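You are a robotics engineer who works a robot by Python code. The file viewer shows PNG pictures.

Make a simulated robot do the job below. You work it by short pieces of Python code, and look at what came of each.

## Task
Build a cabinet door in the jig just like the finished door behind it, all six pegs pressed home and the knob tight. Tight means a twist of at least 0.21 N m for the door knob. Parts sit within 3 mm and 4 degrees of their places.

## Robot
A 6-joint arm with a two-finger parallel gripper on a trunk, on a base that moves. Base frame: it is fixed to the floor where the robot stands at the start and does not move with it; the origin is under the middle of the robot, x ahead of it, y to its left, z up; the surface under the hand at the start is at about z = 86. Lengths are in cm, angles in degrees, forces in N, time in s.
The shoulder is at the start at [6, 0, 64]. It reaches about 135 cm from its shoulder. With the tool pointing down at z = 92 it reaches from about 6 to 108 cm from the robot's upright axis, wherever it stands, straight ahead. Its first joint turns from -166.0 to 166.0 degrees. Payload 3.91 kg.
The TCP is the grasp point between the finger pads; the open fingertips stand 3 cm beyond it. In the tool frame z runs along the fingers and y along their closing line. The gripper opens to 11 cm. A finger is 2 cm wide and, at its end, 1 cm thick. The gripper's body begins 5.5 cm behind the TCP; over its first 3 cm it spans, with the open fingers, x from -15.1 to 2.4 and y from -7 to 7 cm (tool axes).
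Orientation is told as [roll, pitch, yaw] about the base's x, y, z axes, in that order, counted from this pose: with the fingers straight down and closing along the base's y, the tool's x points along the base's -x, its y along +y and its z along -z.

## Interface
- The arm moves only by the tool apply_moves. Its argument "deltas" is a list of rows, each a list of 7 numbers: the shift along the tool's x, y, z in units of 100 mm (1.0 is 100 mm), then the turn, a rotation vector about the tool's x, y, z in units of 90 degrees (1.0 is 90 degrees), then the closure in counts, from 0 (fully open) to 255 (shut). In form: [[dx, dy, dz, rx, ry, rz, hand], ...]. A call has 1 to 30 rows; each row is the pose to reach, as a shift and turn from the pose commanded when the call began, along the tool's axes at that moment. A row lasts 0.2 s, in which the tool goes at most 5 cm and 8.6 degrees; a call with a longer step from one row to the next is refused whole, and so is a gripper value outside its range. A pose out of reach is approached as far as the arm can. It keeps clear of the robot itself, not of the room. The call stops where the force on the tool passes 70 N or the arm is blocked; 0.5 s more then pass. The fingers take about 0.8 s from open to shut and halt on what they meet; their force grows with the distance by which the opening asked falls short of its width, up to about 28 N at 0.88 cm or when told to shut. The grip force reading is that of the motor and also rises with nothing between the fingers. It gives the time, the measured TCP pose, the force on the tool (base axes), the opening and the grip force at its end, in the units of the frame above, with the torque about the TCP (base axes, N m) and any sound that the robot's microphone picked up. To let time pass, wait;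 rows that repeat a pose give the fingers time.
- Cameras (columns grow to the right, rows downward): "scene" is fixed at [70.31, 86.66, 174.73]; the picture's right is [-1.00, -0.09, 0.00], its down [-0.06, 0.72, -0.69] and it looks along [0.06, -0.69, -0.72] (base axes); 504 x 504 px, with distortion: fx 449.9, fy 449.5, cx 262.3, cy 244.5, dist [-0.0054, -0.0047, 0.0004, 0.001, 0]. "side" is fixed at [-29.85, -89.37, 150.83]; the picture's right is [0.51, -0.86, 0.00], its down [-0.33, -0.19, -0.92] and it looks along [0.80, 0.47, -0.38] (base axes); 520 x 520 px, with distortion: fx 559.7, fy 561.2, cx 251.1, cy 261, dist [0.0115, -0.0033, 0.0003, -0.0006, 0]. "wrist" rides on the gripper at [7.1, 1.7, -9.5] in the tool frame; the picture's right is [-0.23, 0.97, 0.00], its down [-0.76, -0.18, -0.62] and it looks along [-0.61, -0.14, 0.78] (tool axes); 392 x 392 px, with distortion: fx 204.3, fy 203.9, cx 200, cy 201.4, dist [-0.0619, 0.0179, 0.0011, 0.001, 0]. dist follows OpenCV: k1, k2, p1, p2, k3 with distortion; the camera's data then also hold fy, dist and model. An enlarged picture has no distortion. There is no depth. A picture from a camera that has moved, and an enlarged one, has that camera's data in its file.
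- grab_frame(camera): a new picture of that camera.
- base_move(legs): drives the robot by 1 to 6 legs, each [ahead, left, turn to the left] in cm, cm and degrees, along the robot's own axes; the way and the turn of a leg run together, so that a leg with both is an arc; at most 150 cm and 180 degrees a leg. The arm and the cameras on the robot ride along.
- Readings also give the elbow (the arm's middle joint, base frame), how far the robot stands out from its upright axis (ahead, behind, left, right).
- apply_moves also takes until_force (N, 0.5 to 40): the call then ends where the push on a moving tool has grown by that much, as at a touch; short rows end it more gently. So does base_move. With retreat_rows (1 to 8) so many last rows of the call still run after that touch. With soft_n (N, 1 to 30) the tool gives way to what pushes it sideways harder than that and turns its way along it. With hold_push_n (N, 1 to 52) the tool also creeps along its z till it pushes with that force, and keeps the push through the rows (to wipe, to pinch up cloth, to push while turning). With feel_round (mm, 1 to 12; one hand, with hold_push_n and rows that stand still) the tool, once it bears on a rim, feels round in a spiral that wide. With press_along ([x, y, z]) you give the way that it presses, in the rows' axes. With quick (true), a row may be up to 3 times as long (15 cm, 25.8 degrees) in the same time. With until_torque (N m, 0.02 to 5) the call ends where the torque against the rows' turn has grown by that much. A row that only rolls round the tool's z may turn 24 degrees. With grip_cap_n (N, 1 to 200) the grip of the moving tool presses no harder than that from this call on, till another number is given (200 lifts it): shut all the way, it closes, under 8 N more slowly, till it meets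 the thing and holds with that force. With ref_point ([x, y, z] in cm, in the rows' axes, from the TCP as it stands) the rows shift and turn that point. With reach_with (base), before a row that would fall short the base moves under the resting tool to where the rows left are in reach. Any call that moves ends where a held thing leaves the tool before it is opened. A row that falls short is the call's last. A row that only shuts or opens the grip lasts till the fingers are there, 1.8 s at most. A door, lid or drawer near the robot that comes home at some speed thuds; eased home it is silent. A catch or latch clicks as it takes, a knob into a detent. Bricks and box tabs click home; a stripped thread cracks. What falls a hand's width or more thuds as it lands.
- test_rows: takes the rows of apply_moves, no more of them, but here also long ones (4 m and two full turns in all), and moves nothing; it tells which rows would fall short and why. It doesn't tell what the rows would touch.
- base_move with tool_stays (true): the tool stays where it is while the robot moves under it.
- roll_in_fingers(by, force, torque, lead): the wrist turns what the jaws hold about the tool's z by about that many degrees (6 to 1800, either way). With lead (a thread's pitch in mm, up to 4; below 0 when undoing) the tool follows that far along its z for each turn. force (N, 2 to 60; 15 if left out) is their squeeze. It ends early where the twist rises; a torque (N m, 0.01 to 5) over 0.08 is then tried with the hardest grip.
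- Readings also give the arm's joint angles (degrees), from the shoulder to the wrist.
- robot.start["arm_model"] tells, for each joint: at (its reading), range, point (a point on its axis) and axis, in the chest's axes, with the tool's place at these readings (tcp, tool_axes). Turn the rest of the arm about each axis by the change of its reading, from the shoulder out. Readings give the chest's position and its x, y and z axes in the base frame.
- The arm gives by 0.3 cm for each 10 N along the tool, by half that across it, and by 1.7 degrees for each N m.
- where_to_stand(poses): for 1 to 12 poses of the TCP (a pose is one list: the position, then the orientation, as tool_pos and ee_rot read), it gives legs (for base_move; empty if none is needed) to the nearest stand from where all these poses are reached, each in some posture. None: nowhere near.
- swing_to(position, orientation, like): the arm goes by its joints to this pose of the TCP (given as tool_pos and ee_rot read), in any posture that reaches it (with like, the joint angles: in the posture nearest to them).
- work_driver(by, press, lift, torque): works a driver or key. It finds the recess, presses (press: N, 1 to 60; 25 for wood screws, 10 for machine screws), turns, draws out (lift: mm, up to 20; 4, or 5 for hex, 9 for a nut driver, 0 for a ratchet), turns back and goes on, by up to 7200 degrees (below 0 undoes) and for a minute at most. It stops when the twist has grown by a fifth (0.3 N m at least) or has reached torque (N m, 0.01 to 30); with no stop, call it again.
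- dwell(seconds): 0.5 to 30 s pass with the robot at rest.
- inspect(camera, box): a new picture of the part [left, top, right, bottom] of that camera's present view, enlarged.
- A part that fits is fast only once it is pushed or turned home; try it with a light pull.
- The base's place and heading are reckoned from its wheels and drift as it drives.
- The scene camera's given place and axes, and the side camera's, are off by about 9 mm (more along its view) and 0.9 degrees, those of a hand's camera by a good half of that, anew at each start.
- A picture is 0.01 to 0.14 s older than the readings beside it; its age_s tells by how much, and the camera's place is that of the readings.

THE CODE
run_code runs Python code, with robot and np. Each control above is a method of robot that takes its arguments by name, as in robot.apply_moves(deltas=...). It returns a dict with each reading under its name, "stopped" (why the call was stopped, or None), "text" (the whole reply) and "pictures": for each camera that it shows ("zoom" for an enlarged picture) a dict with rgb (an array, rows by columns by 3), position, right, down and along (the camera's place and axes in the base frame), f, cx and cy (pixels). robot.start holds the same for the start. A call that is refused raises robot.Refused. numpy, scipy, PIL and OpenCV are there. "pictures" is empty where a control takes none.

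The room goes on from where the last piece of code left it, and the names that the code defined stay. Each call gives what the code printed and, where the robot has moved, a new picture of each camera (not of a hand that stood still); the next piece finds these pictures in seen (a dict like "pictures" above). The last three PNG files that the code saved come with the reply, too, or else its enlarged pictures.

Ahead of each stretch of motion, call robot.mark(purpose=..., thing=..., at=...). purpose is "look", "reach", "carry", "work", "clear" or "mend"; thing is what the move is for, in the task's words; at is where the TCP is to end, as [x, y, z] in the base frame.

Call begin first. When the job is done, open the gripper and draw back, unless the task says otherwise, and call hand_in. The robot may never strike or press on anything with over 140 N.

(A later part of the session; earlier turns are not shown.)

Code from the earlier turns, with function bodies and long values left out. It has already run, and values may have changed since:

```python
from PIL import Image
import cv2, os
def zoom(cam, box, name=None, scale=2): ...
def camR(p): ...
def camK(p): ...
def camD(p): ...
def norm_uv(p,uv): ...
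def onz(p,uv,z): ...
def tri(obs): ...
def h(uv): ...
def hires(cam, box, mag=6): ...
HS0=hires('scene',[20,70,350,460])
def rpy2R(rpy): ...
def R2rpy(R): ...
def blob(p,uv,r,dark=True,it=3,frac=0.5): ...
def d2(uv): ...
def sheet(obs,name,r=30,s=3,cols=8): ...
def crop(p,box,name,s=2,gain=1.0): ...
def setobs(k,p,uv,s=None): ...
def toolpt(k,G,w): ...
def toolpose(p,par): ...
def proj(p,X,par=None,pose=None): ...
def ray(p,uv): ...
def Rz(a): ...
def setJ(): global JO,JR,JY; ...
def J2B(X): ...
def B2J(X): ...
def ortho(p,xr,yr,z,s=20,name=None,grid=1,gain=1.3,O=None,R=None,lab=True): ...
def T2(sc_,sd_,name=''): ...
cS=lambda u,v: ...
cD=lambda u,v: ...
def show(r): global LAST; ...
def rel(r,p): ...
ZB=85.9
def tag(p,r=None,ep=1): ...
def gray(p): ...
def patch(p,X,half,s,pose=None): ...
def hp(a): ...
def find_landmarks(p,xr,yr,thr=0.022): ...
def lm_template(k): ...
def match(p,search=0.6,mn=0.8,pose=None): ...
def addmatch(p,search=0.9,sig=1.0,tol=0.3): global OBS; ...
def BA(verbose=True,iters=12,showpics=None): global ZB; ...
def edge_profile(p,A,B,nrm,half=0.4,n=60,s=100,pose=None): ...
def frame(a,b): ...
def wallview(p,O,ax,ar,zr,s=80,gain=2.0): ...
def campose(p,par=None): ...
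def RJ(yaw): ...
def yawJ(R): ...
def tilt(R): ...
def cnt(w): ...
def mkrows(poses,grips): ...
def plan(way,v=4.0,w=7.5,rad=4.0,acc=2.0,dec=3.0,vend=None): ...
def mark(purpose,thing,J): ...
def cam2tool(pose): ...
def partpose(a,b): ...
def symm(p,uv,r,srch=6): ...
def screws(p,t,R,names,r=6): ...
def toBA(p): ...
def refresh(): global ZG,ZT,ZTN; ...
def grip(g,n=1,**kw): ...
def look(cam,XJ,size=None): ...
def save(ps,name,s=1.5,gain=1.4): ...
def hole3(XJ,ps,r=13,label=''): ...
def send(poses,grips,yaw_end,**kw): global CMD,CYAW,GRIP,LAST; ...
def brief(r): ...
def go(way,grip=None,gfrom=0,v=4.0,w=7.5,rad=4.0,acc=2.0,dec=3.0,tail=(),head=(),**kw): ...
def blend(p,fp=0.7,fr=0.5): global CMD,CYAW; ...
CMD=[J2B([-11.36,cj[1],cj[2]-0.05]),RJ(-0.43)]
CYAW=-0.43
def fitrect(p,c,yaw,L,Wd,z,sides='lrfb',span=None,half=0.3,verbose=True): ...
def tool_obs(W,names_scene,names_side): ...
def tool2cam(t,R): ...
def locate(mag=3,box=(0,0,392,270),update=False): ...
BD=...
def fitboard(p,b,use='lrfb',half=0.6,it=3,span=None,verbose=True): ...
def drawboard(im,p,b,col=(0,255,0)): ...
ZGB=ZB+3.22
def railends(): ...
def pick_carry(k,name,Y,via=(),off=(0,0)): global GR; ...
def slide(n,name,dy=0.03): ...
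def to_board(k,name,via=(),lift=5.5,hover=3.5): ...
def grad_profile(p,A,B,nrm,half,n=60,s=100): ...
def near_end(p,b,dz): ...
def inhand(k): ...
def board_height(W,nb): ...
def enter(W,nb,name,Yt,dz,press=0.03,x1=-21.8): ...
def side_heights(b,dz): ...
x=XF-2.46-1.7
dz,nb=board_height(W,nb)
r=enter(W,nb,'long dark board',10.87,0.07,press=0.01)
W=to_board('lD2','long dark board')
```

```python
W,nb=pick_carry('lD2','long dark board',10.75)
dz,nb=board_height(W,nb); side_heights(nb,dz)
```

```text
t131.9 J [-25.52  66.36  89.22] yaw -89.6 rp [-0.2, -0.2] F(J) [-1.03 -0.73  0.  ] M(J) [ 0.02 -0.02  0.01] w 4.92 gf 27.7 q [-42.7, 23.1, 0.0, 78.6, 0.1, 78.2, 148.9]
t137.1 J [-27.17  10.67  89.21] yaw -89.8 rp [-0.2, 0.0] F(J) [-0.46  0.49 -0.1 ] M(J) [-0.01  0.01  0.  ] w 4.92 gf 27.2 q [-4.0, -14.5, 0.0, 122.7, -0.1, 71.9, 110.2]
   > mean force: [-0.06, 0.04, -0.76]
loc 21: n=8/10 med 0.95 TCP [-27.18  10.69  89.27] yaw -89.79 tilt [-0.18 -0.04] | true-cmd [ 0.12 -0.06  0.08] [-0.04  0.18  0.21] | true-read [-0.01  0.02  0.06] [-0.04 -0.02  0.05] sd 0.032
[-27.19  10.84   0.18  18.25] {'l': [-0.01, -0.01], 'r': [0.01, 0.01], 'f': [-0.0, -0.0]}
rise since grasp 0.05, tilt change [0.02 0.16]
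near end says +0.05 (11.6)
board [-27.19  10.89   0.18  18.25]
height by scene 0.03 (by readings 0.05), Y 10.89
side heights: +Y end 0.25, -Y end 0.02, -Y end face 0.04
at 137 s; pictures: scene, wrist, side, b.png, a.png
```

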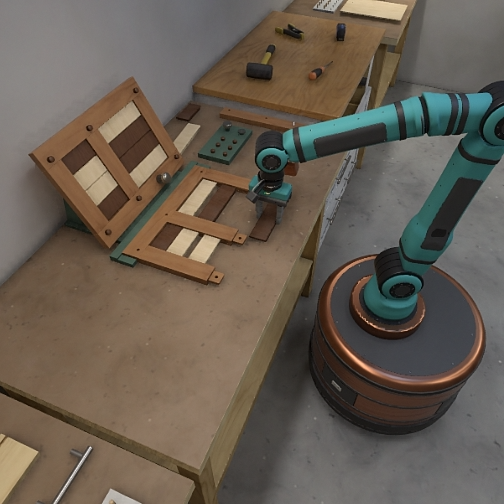

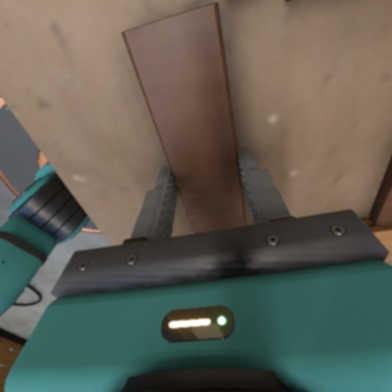

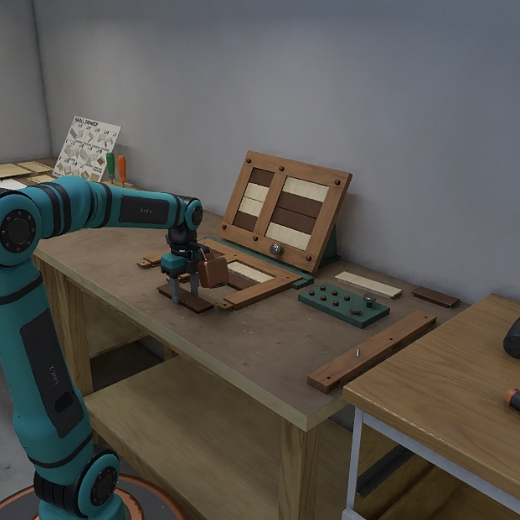

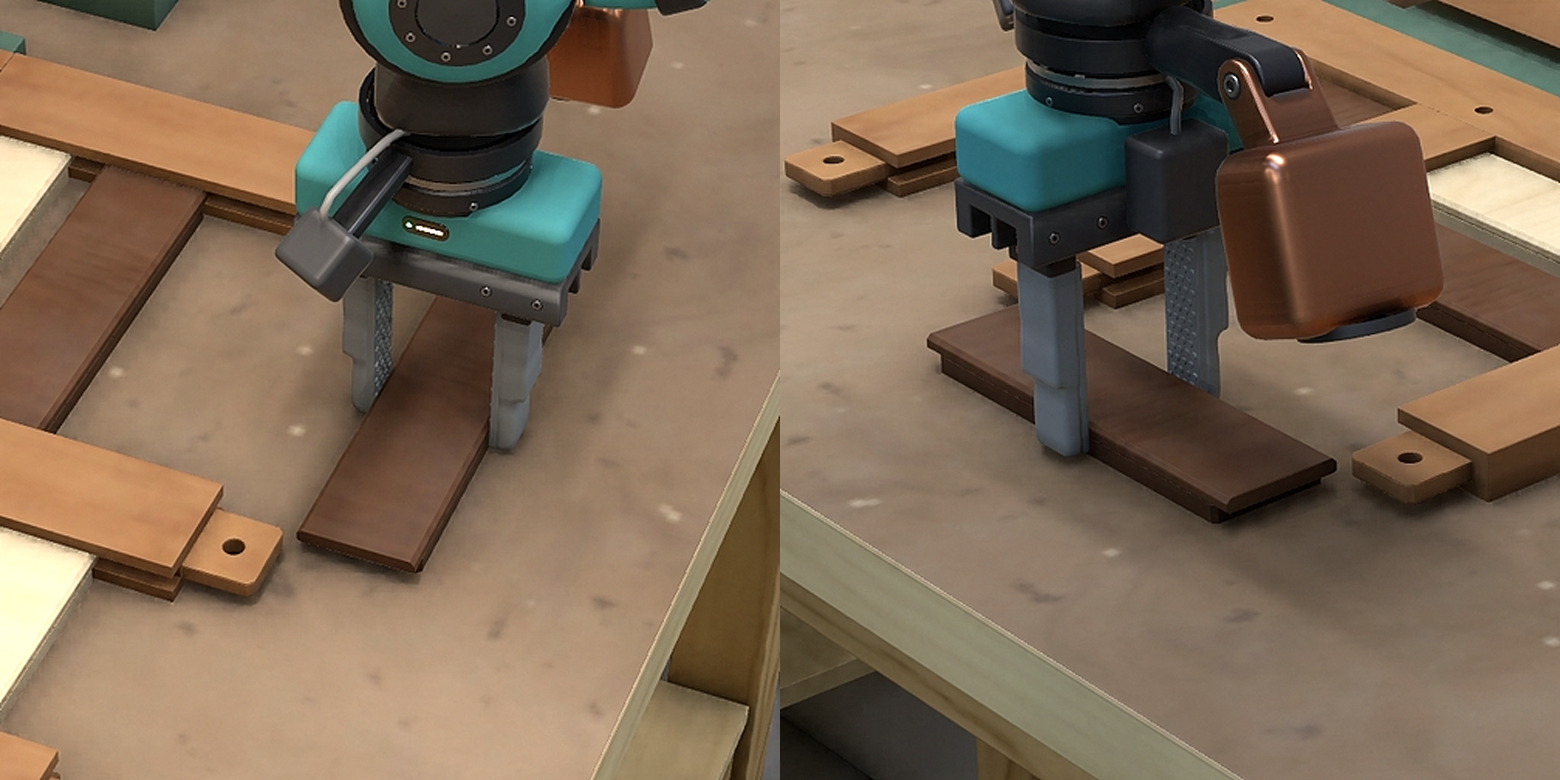

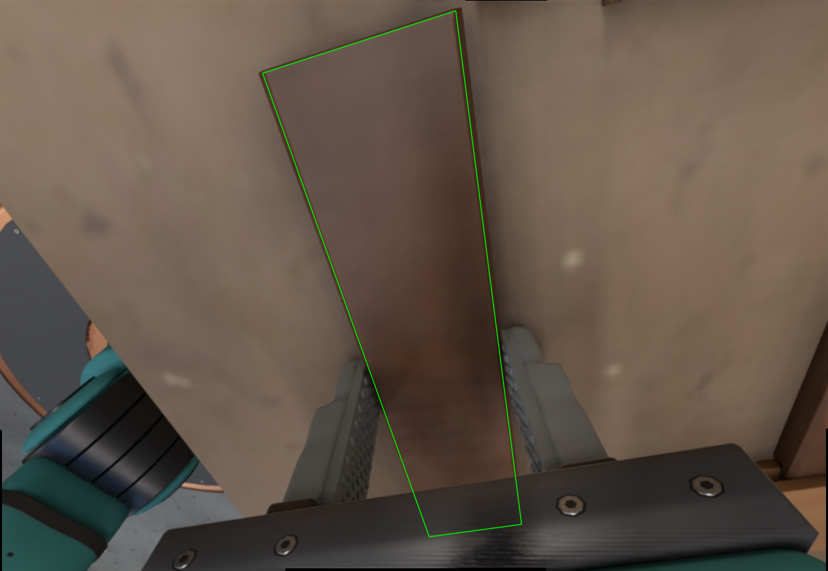

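```python
r=enter(W,nb,'long dark board',10.86,0.04,press=0.04)
assert not r['stopped']
slide(3,'long dark board',dy=0.08)
W=to_board('lL2','long light board',via=[([-3,-16.8,ZGB+8],-86)])
```

```text
enter at y 10.69 z 89.17 yaw -90.12
t140.2 J [-21.97  10.69  89.28] yaw -90.2 rp [-0.2, -0.1] F(J) [-0.93 -0.38 -0.1 ] M(J) [ 0.05 -0.04  0.02] w 4.92 gf 28.1 q [-1.8, -9.5, 0.0, 118.5, 0.0, 71.2, 108.5]
t142.2 J [-15.36  10.55  89.2 ] yaw -90.2 rp [-0.3, -0.1] F(J) [-0.6  -0.08 -2.4 ] M(J) [-0.01 -0.02  0.02] w 4.92 gf 28.2 q [0.4, -3.6, 0.0, 112.7, 0.0, 71.1, 106.3]
t143.0 J [-15.37  10.5   89.19] yaw -90.1 rp [0.1, 0.0] F(J) [ 0.09 -0.29 -0.1 ] M(J) [-0.02 -0.02  0.01] w 5.6 gf 0.0 q [0.5, -3.7, 0.0, 112.8, 0.0, 70.7, 106.3]
   > mean force: [-0.48, 0.29, -0.72]
t147.3 J [ 14.9  -16.05  92.81] yaw -85.3 rp [0.0, 0.1] F(J) [-1.09 -0.54  0.8 ] M(J) [-0.01 -0.    0.  ] w 6.73 gf 0.0 q [24.7, 23.6, 0.0, 74.1, 0.2, 82.0, 77.0]
loc 22: n=3/4 med 0.72 TCP [ 14.82 -16.15  92.75] yaw -85.30 tilt [0.01 0.09] | true-cmd [-0.25  0.05  0.12] [ 0.09 -0.01 -0.2 ] | true-read [-0.08 -0.1  -0.06] [-0.01 -0.02  0.04] sd 0.032
[ 15.1  -16.14   4.86  18.25] {'l': [-0.0, -0.0], 'r': [0.0, 0.0], 'f': [0.0, -0.0]}
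board seen - known [ 0.03  0.06 -0.04]
at 147 s; pictures: scene, wrist, side, a.png
```

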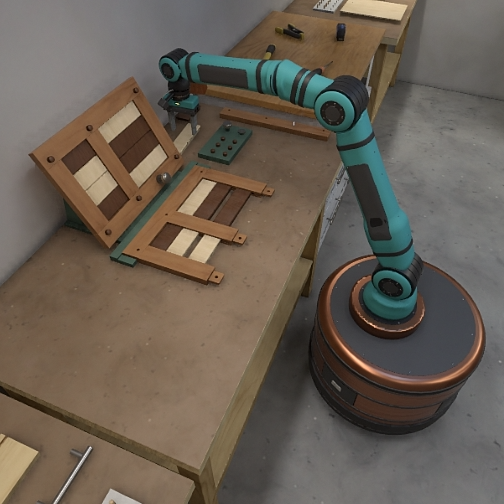

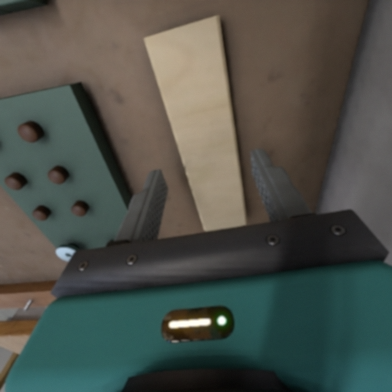

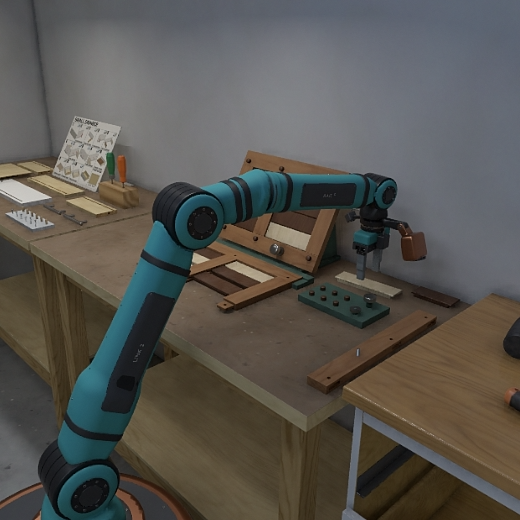

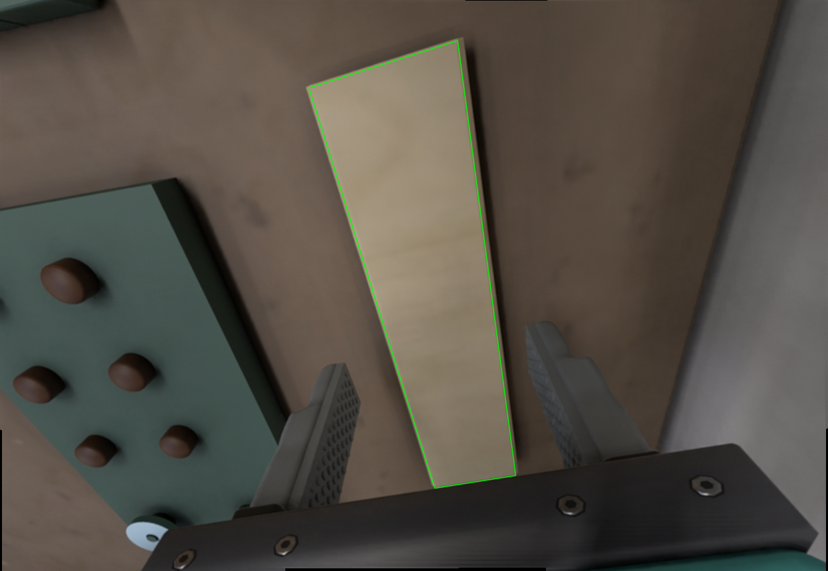

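```python
def pick_carry(k,name,Y,via=(),off=(0,0),lift=5,g=None):
    global GR
    b=BD[k]; g=[b[0]+off[0],b[1]+off[1]] if g is None else g
    mark('reach',name,[*g,ZGB])
    r=go([([*g,ZGB],b[2]-90)],v=1.8,acc=1.5,dec=2,tail=[255])
    GR=dict(t=np.array(r['tool_pos']),R=rpy2R(r['ee_rot']),w=r['width'])
    assert 4.7<r['width']<5.1
    return carry(k,name,Y,via,lift)
def carry(k,name,Y,via=(),lift=5):
    cj=B2J(CMD[0])
    mark('carry',name,[-27.3,Y,ZGB])
    r=go([([cj[0],cj[1],ZGB+lift],CYAW),*via,([-27.5,Y,ZGB+5],-90),([-27.3,Y,ZGB+0.06],-90)],v=4.4,rad=3.0,dec=4,tail=[255,255])
    return inhand(k)
W22=W
W,nb=pick_carry('lL2','long light board',10.8,via=[([-3,-16.3,ZGB+7.5],-86)],off=(0.1,0),lift=7.5)
dz,nb=board_height(W,nb); side_heights(nb,dz)
```

```text
t149.3 J [ 15.16 -16.31  89.23] yaw -85.1 rp [-0.1, 0.3] F(J) [ 0.5  -0.27 -0.1 ] M(J) [-0.02 -0.03  0.  ] w 4.89 gf 27.8 q [24.7, 24.2, 0.0, 76.9, 0.2, 78.8, 77.0]
t154.1 J [-27.39  10.79  89.29] yaw -90.1 rp [0.0, 0.0] F(J) [-0.26 -0.18 -2.  ] M(J) [ 0.02 -0.02  0.01] w 4.89 gf 27.8 q [-4.2, -14.8, 0.0, 122.9, 0.0, 71.9, 110.9]
   > mean force: [-0.11, 0.16, -0.59]
loc 23: n=3/3 med 0.72 TCP [-27.42  10.8   89.29] yaw -90.16 tilt [-0.   -0.01] | true-cmd [-0.12 -0.    0.1 ] [-0.01  0.   -0.16] | true-read [-0.03  0.01  0.  ] [-0.01  0.   -0.01] sd 0.053
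[-27.43  10.88  -0.21  18.25] {'l': [-0.01, -0.02], 'r': [0.01, 0.02], 'f': [0.0, -0.0]}
rise since grasp 0.06, tilt change [ 0.12 -0.3 ]
near end says +0.00 (25.6)
board [-27.43  10.88  -0.21  18.25]
height by scene 0.00 (by readings 0.06), Y 10.88
side heights: +Y end -0.23, -Y end 0.06, -Y end face 0.11
at 154 s; pictures: scene, wrist, side, b.png, a.png
```

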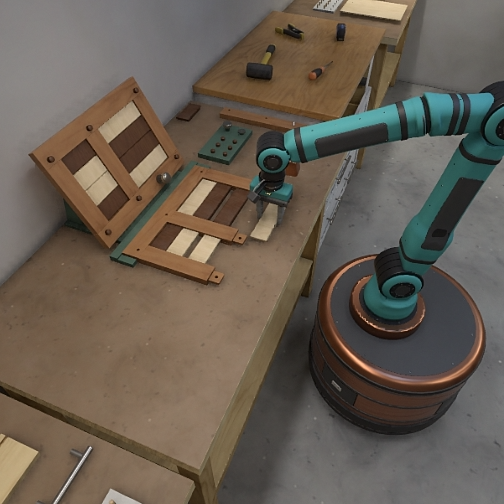

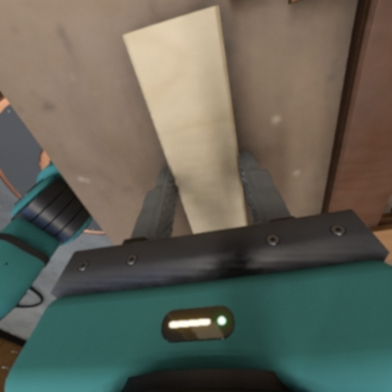

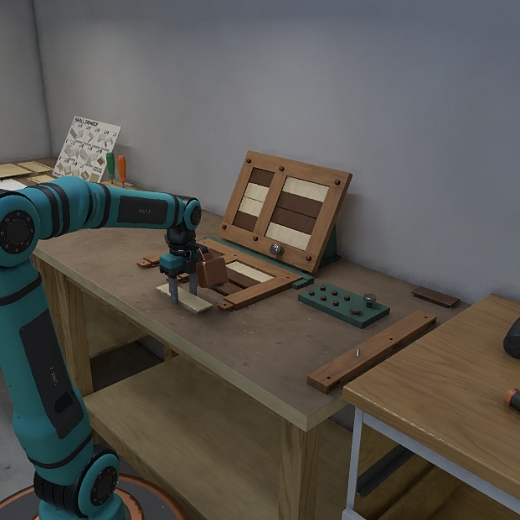

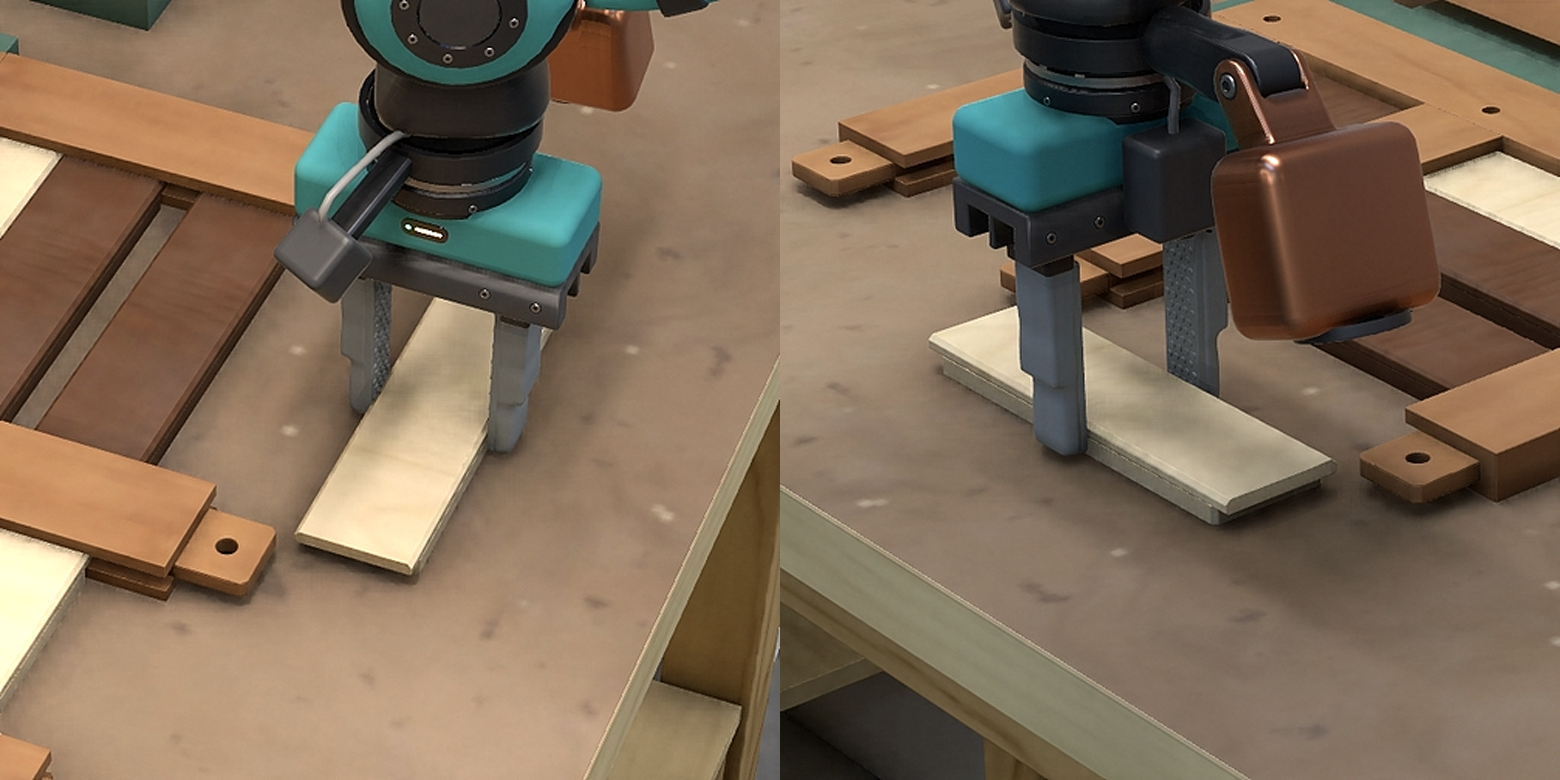

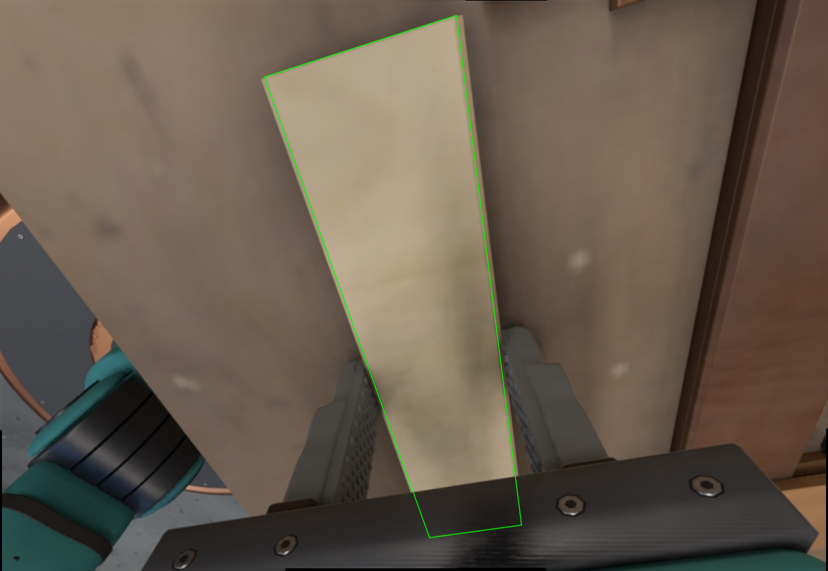

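```python
r=enter(W,nb,'long light board',10.86,0.05,press=0.04,x1=-20.4)
assert not r['stopped']
def push_row(name,Y):
    cj=B2J(CMD[0])
    mark('clear',name,[cj[0],cj[1],ZGB+2.2])
    grip(cnt(5.6))
    mark('reach',name,[-24.5,Y,ZGB+0.1])
    go([([cj[0],cj[1],ZGB+2.6],-90),([-24.5,Y,ZGB+2.6],-90),([-24.5,Y,ZGB+0.1],-90)],grip=255,gfrom=4,v=0.9,rad=1.0,acc=1.5,dec=2)
    mark('work',name,[-22.2,Y,ZGB+0.1])
    return go([([-21.9,Y,ZGB+0.1],-90)],v=0.4,acc=1,dec=2,until_force=7)
r=push_row('long light board',10.85)
save([look('scene',[-14,11,ZB+1],120),look('side',[-14,11,ZB+1],130)],'b.png')
```

```text
enter at y 10.78 z 89.17 yaw -89.85
t157.7 J [-20.52  10.67  89.22] yaw -89.5 rp [0.0, 0.0] F(J) [-0.55  0.78  0.3 ] M(J) [0.06 0.02 0.02] w 4.89 gf 27.6 q [-1.3, -8.3, 0.0, 117.3, 0.0, 70.9, 107.4]
t158.3 J [-20.48  10.65  89.22] yaw -89.6 rp [-0.1, 0.0] F(J) [ 0.2   0.37 -0.3 ] M(J) [-0.02  0.02 -0.03] w 5.61 gf 0.1 q [-1.2, -8.3, 0.0, 117.3, 0.0, 70.9, 107.4]
   > mean force: [-0.32, 0.1, -0.02]
t161.2 J [-24.5   10.76  89.25] yaw -90.0 rp [-0.1, 0.0] F(J) [ 0.24 -0.45  0.9 ] M(J) [-0.03 -0.04 -0.04] w 0.01 gf 21.1 q [-2.8, -12.0, 0.0, 120.5, 0.0, 71.5, 109.4]
t163.1 J [-22.22  10.76  89.2 ] yaw -90.0 rp [-0.2, -0.1] F(J) [-3.42 -1.13  0.6 ] M(J) [0.02 0.09 0.03] w 0.01 gf 22.1 q [-2.0, -9.8, 0.0, 118.6, 0.0, 71.2, 108.6]
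at 163 s; pictures: scene, wrist, side, b.png
```

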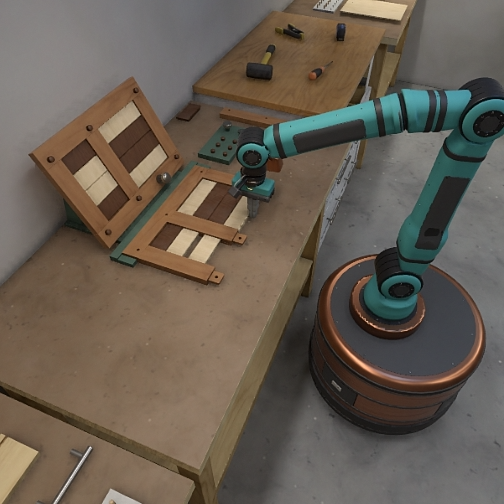

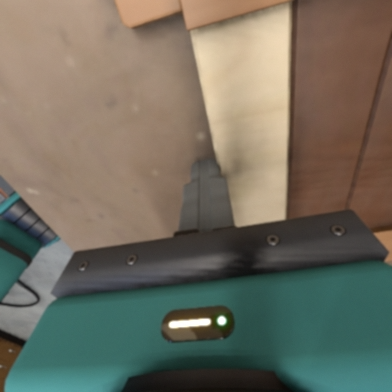

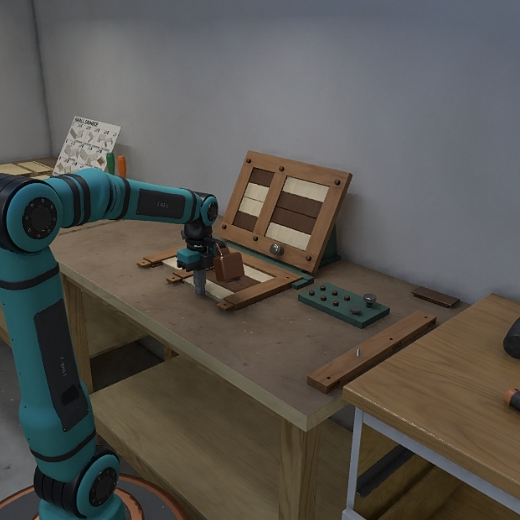

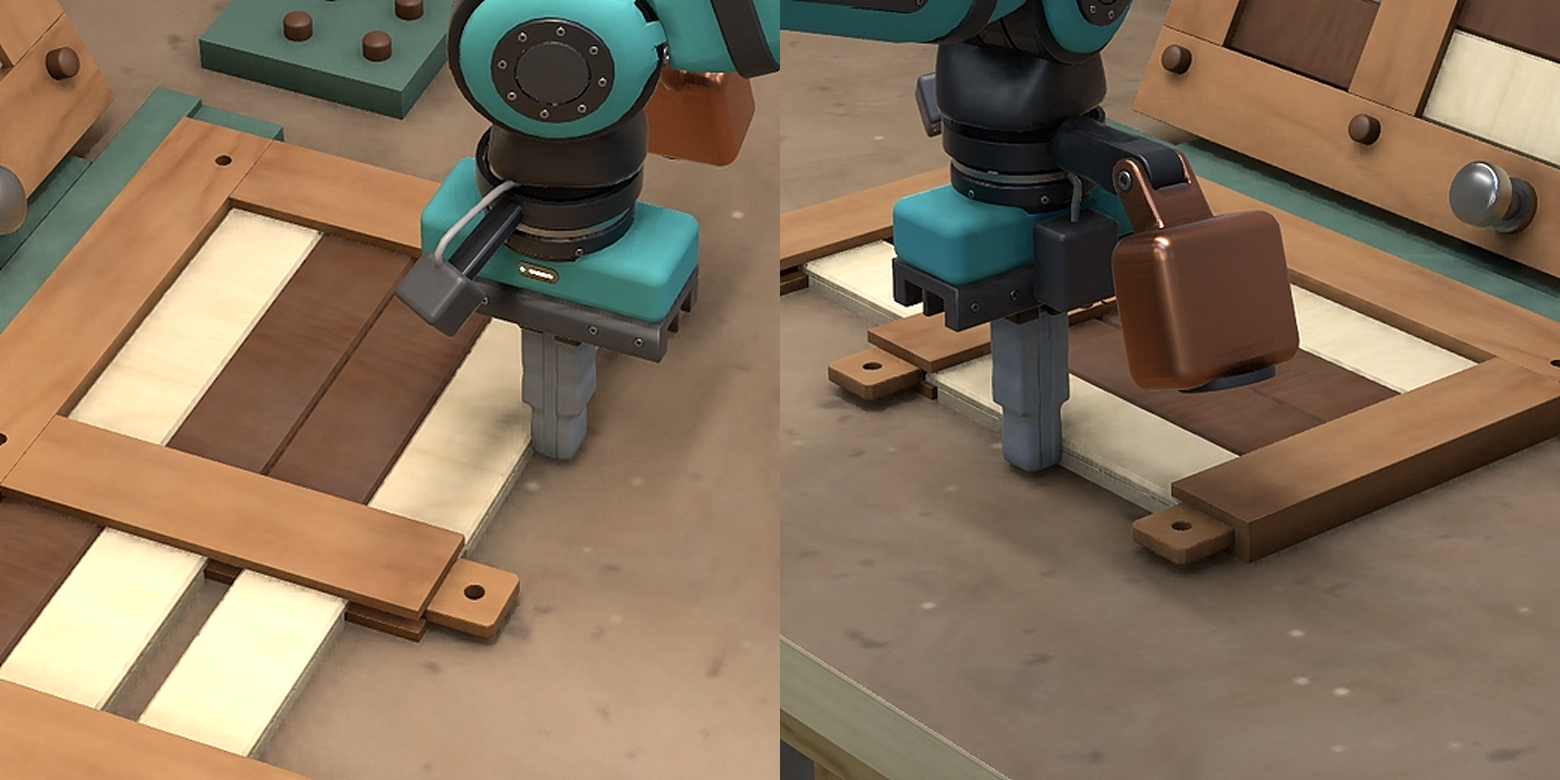

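```python
t,R=np.array(LAST['tool_pos']),rpy2R(LAST['ee_rot'])
ps=[look(c,B2J(t+R@[-6,0,-10]),130) for c in ('scene','side')]
ims=[]
for p in ps:
    im=cv2.resize(np.clip(p['rgb']*1.4,0,255).astype(np.uint8),None,fx=1.6,fy=1.6,interpolation=cv2.INTER_CUBIC)
    def L(a,b,col): 
        uv=(proj(p,t+np.array([a,b],float)@R.T)+0.5)*1.6-0.5; cv2.line(im,tuple(uv[0].astype(int)),tuple(uv[1].astype(int)),col,1,cv2.LINE_AA)
    for y in (-5.6,5.6):
        L([2.3,y,-5.5],[-15,y,-5.5],(0,255,0)); L([2.3,y,-5.5],[2.3,y,-26],(0,255,0)); L([-11,y,-5.5],[-11,y,-14],(255,255,0))
    L([-15,-5.6,-5.5],[-15,5.6,-5.5],(0,255,0))
    for z in (-7,): L([-11,-5.6,z],[-11,5.6,z],(255,255,0))
    ims.append(im[:806])
Image.fromarray(np.hstack(ims)).save('a.png')
# reach and the upper arm's clearance over the bench edge at the far board
S=np.array(LAST['chest position']); print(B2J(S))
for tgt in ([19.8,-32.8,ZGB],[19.8,-32.8,ZGB+8]):
    Sj=B2J(S); d=np.array(tgt[:2])-Sj[:2]; rr=np.linalg.norm(d); hh=tgt[2]+20.5-Sj[2]; D=np.hypot(rr,hh)
    el=np.arctan2(hh,rr)+np.arccos((59.5**2+D*D-54.9**2)/(2*59.5*D)); u=np.array([*(d/rr*np.cos(el)),np.sin(el)])
    n=np.cross(u,[0,1,0]); n/=np.linalg.norm(n); print(rr,D,np.degrees(el),'axis to edge',abs((np.array([-39.7,0,ZB])-Sj)@n))
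```

```text
[-67.59  -4.4   63.99]
91.8894858359343 102.6014869981117 51.551463852358296 axis to edge 9.046987261785716
91.8894858359343 106.40193314079218 50.93522215320751 axis to edge 8.681945692769967
at 163 s; pictures: a.png
```

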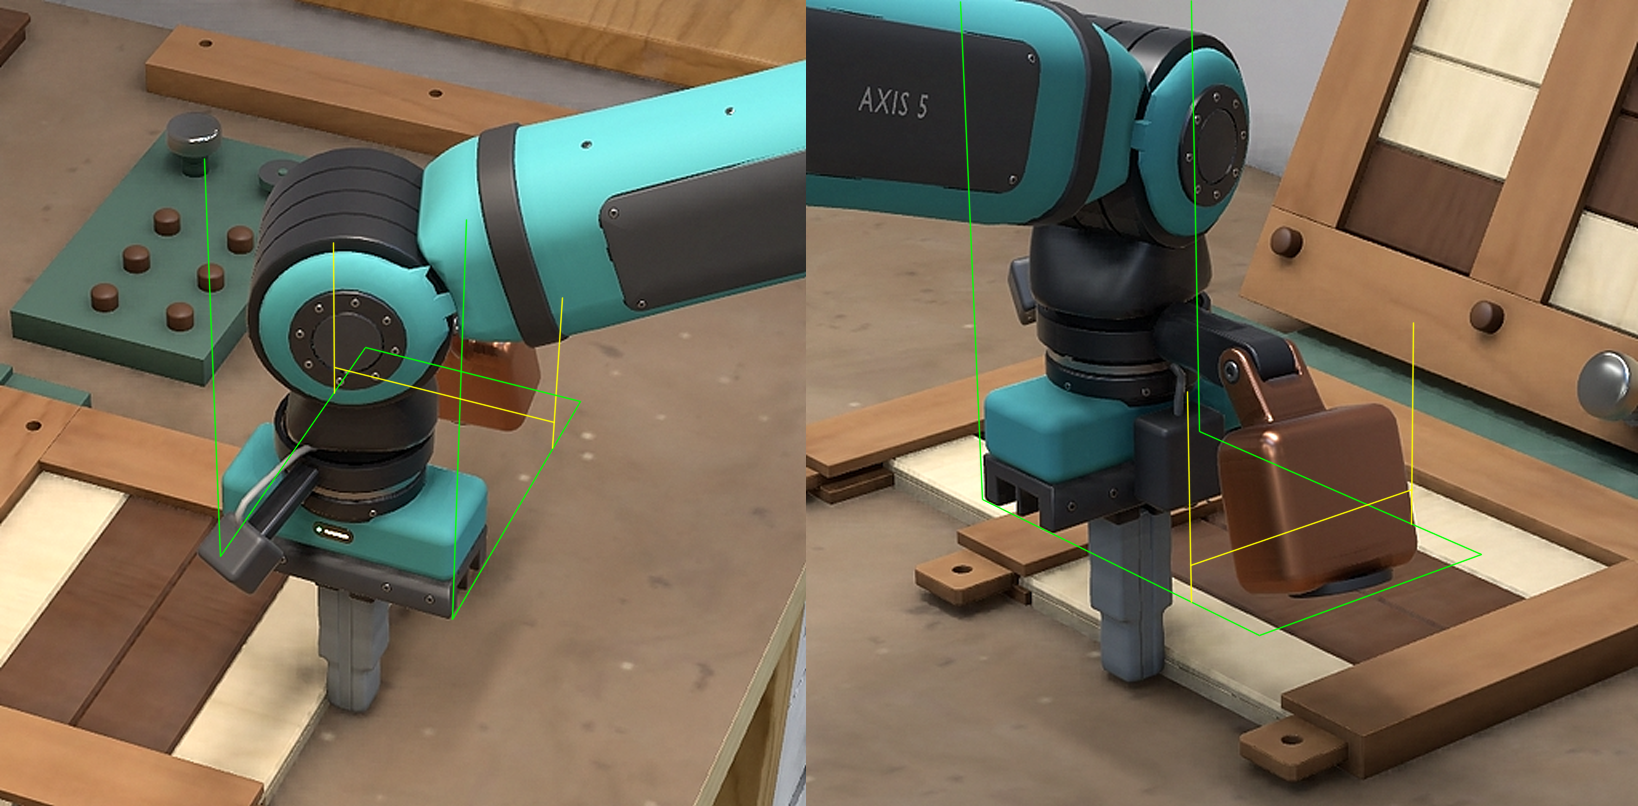

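```python
print('mallet',B2J(onz(HS0,d2((686,24)),ZB+4.75)),B2J(onz(HS0,d2((755,30)),ZB+4.75)))
b=BD['sD2']; cj=B2J(CMD[0])
mark('reach','short dark board',[20.4,-32.77,ZGB])
r=go([([cj[0]-0.8,cj[1],ZGB+6],-90),([0,-17,ZGB+9],-89),([19.3,-32.8,ZGB+8],-88),([19.9,-32.8,ZGB+3.2],-88)],grip=cnt(9.0),gfrom=5,v=4.5,rad=3.5,acc=3,dec=4)
W=locate(); nb=fitboard(W,b,'lrfb',half=0.4,span=(1.5,5.2))
im=W['rgb'].copy(); drawboard(im,W,b); Image.fromarray(im).save('a.png')
save([look('scene',[22,-33,ZB+12],110),look('side',[22,-33,ZB+12],130)],'b.png',gain=1.6)
```

```text
mallet [  9.5  -60.4   90.66] [  0.34 -62.59  90.66]
t168.1 J [ 19.88 -32.64  92.59] yaw -87.9 rp [-0.3, 0.0] F(J) [ 0.54 -0.05  0.1 ] M(J) [0.01 0.   0.  ] w 9.01 gf 0.1 q [34.5, 33.4, 0.0, 58.6, -0.2, 87.8, 69.9]
loc 24: n=3/3 med 0.97 TCP [ 19.72 -32.69  92.63] yaw -87.91 tilt [-0.36  0.  ] | true-cmd [-0.18  0.11  0.3 ] [0.   0.36 0.09] | true-read [-0.16 -0.05  0.04] [0.01 0.06 0.04] sd 0.047
[ 22.12 -32.73   1.92  11.25] {'l': [0.01, 0.01], 'r': [-0.01, -0.01], 'f': [0.01, 0.02], 'b': [-0.01, -0.02]}
at 168 s; pictures: scene, wrist, side, a.png, b.png
```

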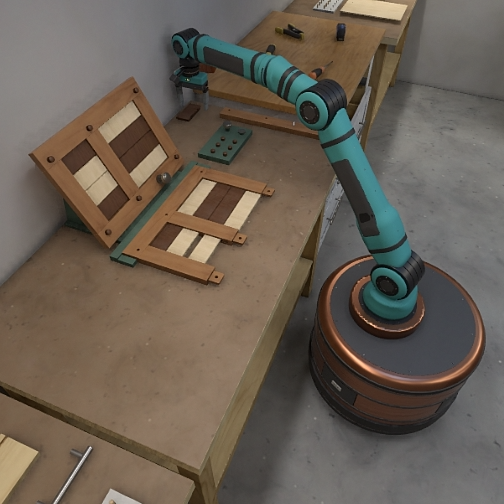

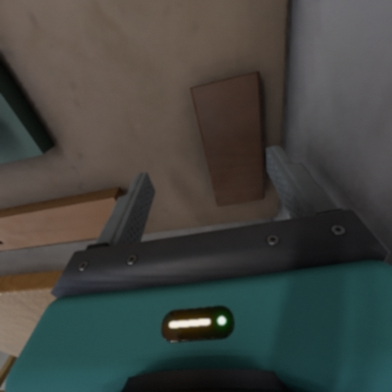

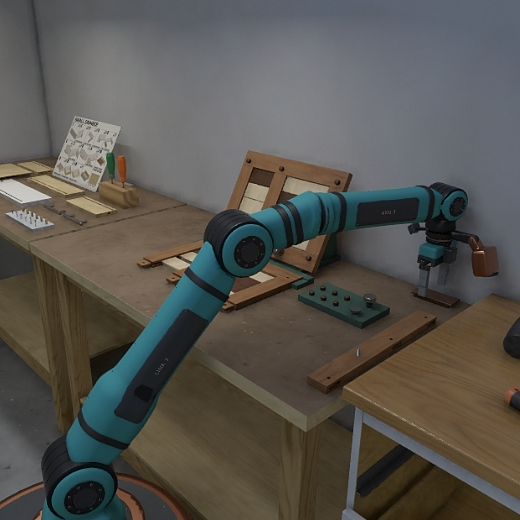

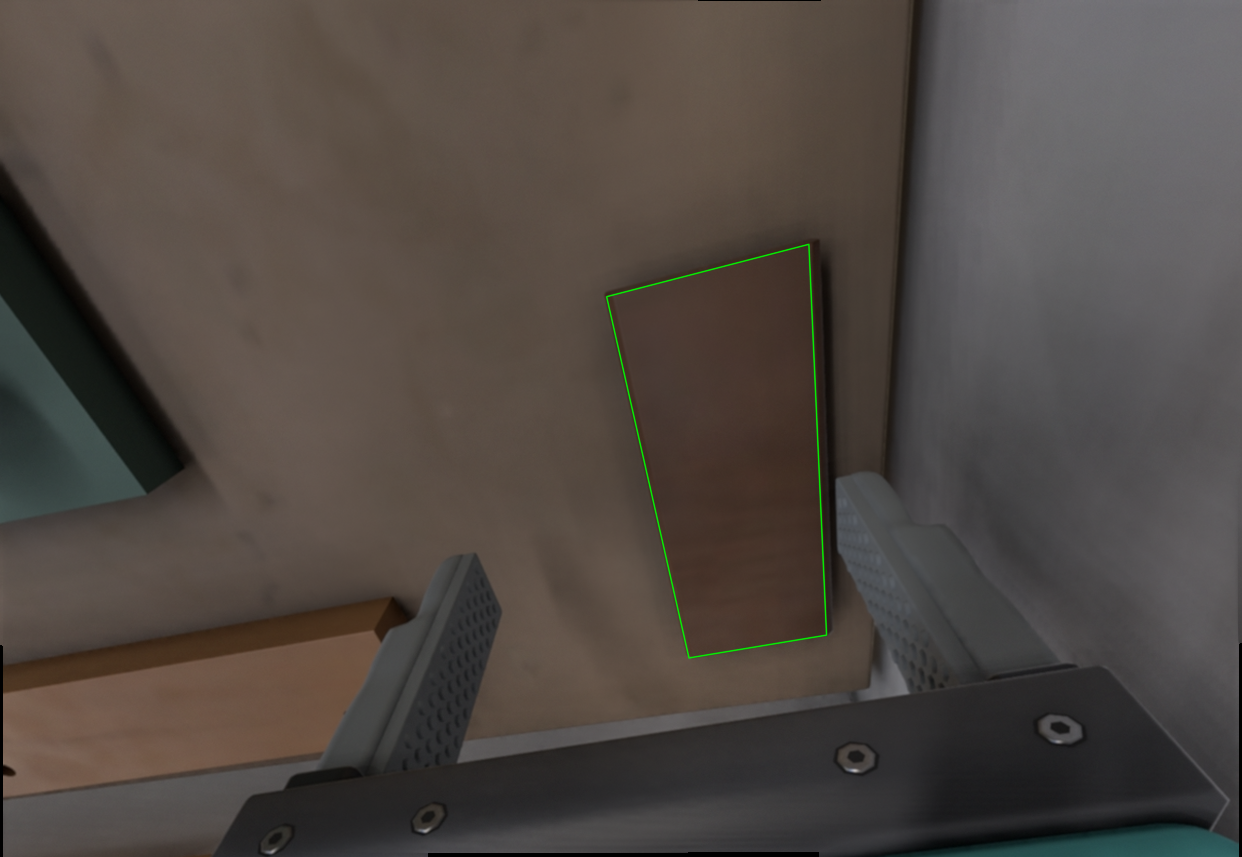

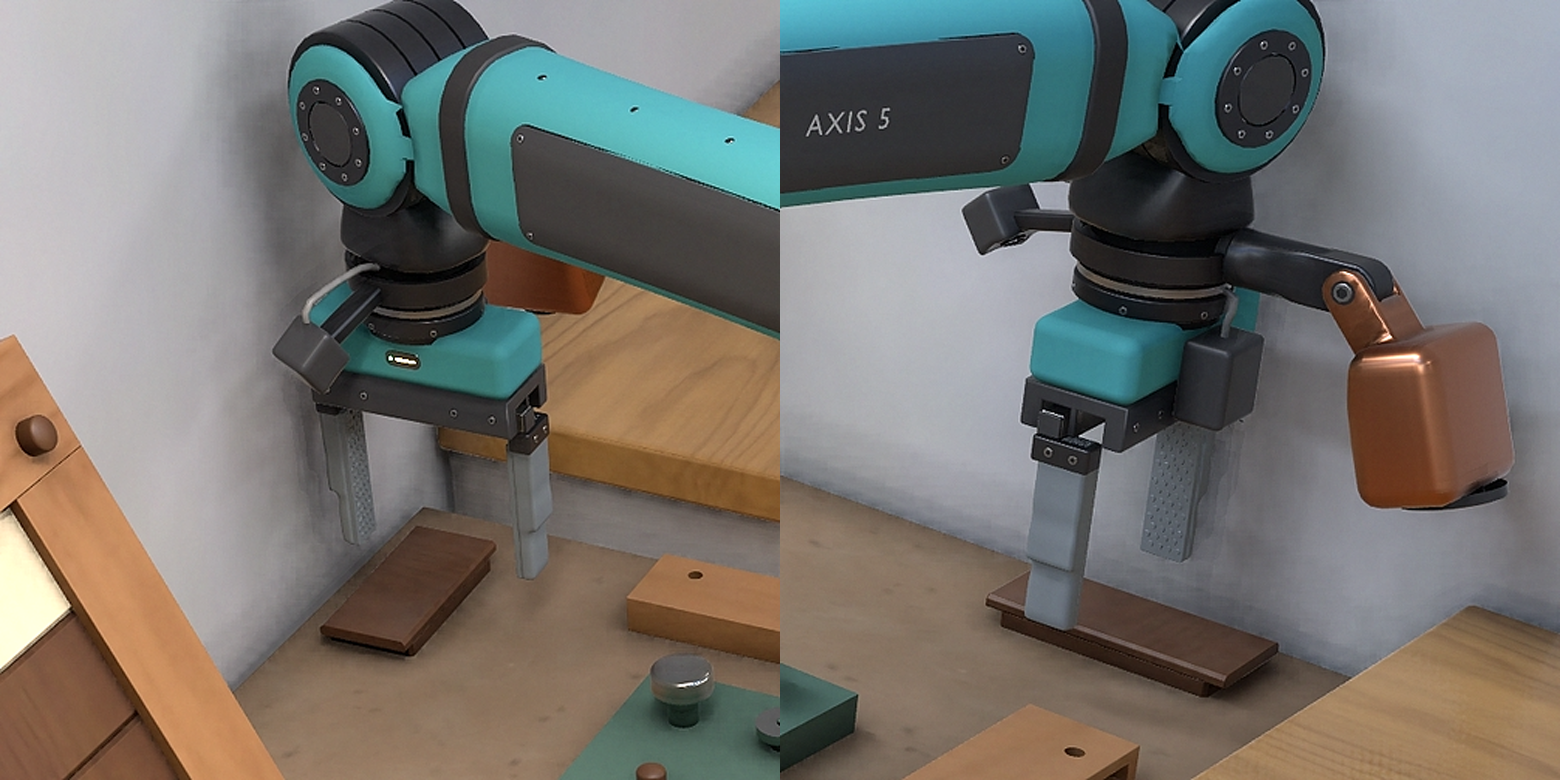

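```python
mark('reach','short dark board',[20.55,-32.8,ZGB])
r=go([([20.55,-32.8,ZGB+2.0],-88),([20.55,-32.8,ZGB-0.03],-88)],v=0.5,rad=0.4,acc=1,dec=1.5,until_force=5)
assert not r['stopped']
r=grip(255)
GR=dict(t=np.array(r['tool_pos']),R=rpy2R(r['ee_rot']),w=r['width'])
W=locate(); t,R=W['true']; tj=B2J(t)
nb=fitboard(W,[tj[0],tj[1],2,11.25],'lrf',half=0.4,span=(1.5,5.2)); im=W['rgb'].copy(); drawboard(im,W,nb); Image.fromarray(im).resize((828,571)).save('a.png')
```

```text
t170.3 J [ 20.55 -32.91  89.23] yaw -87.9 rp [-0.3, 0.0] F(J) [-0.42  1.75 -0.3 ] M(J) [-0.01  0.01  0.  ] w 9.01 gf 0.0 q [34.4, 34.2, 0.0, 60.7, -0.1, 84.9, 70.0]
t171.4 J [ 20.57 -32.93  89.26] yaw -87.8 rp [-0.1, 0.1] F(J) [-0.02  0.41  0.  ] M(J) [-0.01  0.02  0.02] w 4.87 gf 27.7 q [34.5, 34.2, 0.0, 60.7, 0.1, 84.9, 69.9]
   > mean force: [0.15, 0.08, -0.07]
loc 25: n=0/0 med 0.00 TCP [ 20.57 -32.93  89.26] yaw -87.84 tilt [-0.1  0.1] | true-cmd [ 0.02 -0.13  0.16] [0.1  0.1  0.16] | true-read [0. 0. 0.] [0. 0. 0.] sd 0.08
[ 20.58 -32.92   2.62  11.25] {'l': [-0.01, -0.01], 'r': [0.01, 0.0], 'f': [-0.0, 0.0]}
at 171 s; pictures: scene, wrist, side, a.png
```

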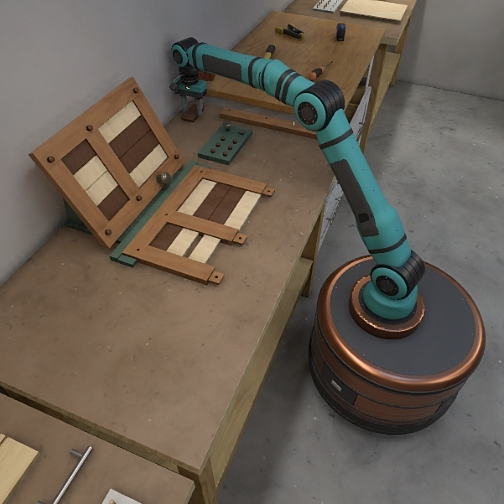

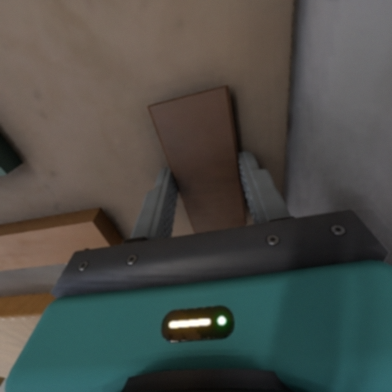

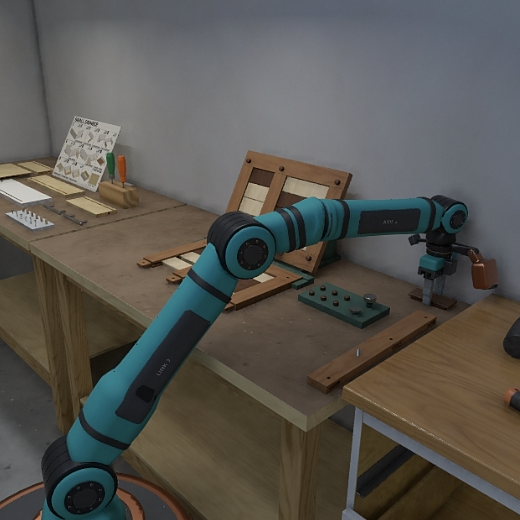

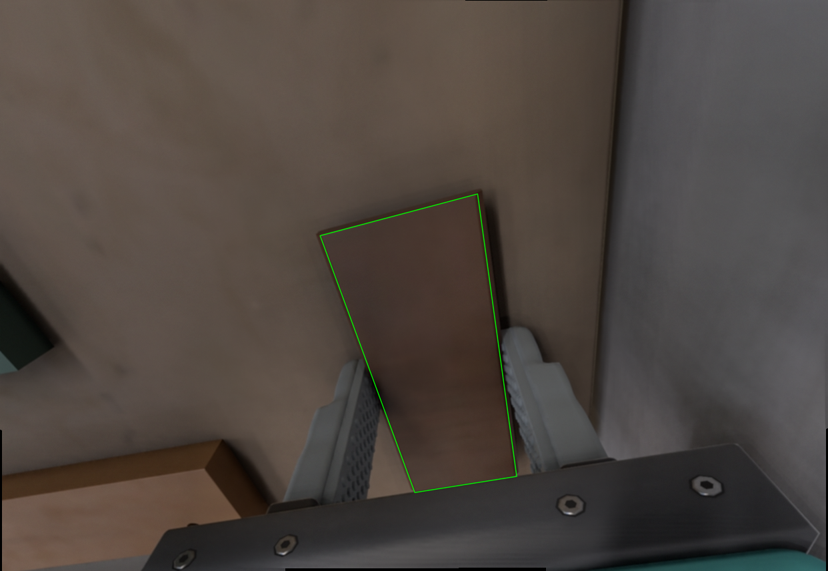

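```python
mark('carry','short dark board',[-27.3,29.32,ZGB])
r=go([([19.3,-32.8,ZGB+7.5],-88),([-27.6,29.32,ZGB+5.5],-90),([-27.3,29.32,ZGB+0.15],-90)],v=4.7,rad=3.5,dec=4,tail=[255,255])
W,nb=inhand('sD2'); dz,nb=board_height(W,nb); side_heights(nb,dz)
```

```text
t177.0 J [-27.37  29.36  89.35] yaw -89.7 rp [0.0, -0.1] F(J) [ 0.33 -0.74 -0.5 ] M(J) [ 0.02 -0.   -0.02] w 4.87 gf 27.9 q [-23.5, -5.4, 0.0, 114.4, 0.0, 71.0, 129.8]
   > mean force: [0.08, -0.16, -0.63]
loc 26: n=6/7 med 1.19 TCP [-27.33  29.34  89.36] yaw -89.79 tilt [ 0.01 -0.11] | true-cmd [-0.03  0.02  0.08] [-0.11 -0.01  0.21] | true-read [ 0.04 -0.02  0.01] [-0.01 -0.01 -0.04] sd 0.039
[-27.34  29.33   0.58  11.25] {'l': [-0.01, -0.01], 'r': [0.01, 0.01], 'f': [0.01, 0.01], 'b': [-0.02, 0.0]}
rise since grasp 0.10, tilt change [ 0.11 -0.2 ]
near end says +0.02 (4.0)
board [-27.34  29.35   0.58  11.25]
height by scene 0.12 (by readings 0.10), Y 29.36
side heights: +Y end 0.11, -Y end 0.07, -Y end face 0.07
at 177 s; pictures: scene, wrist, side, b.png, a.png
```

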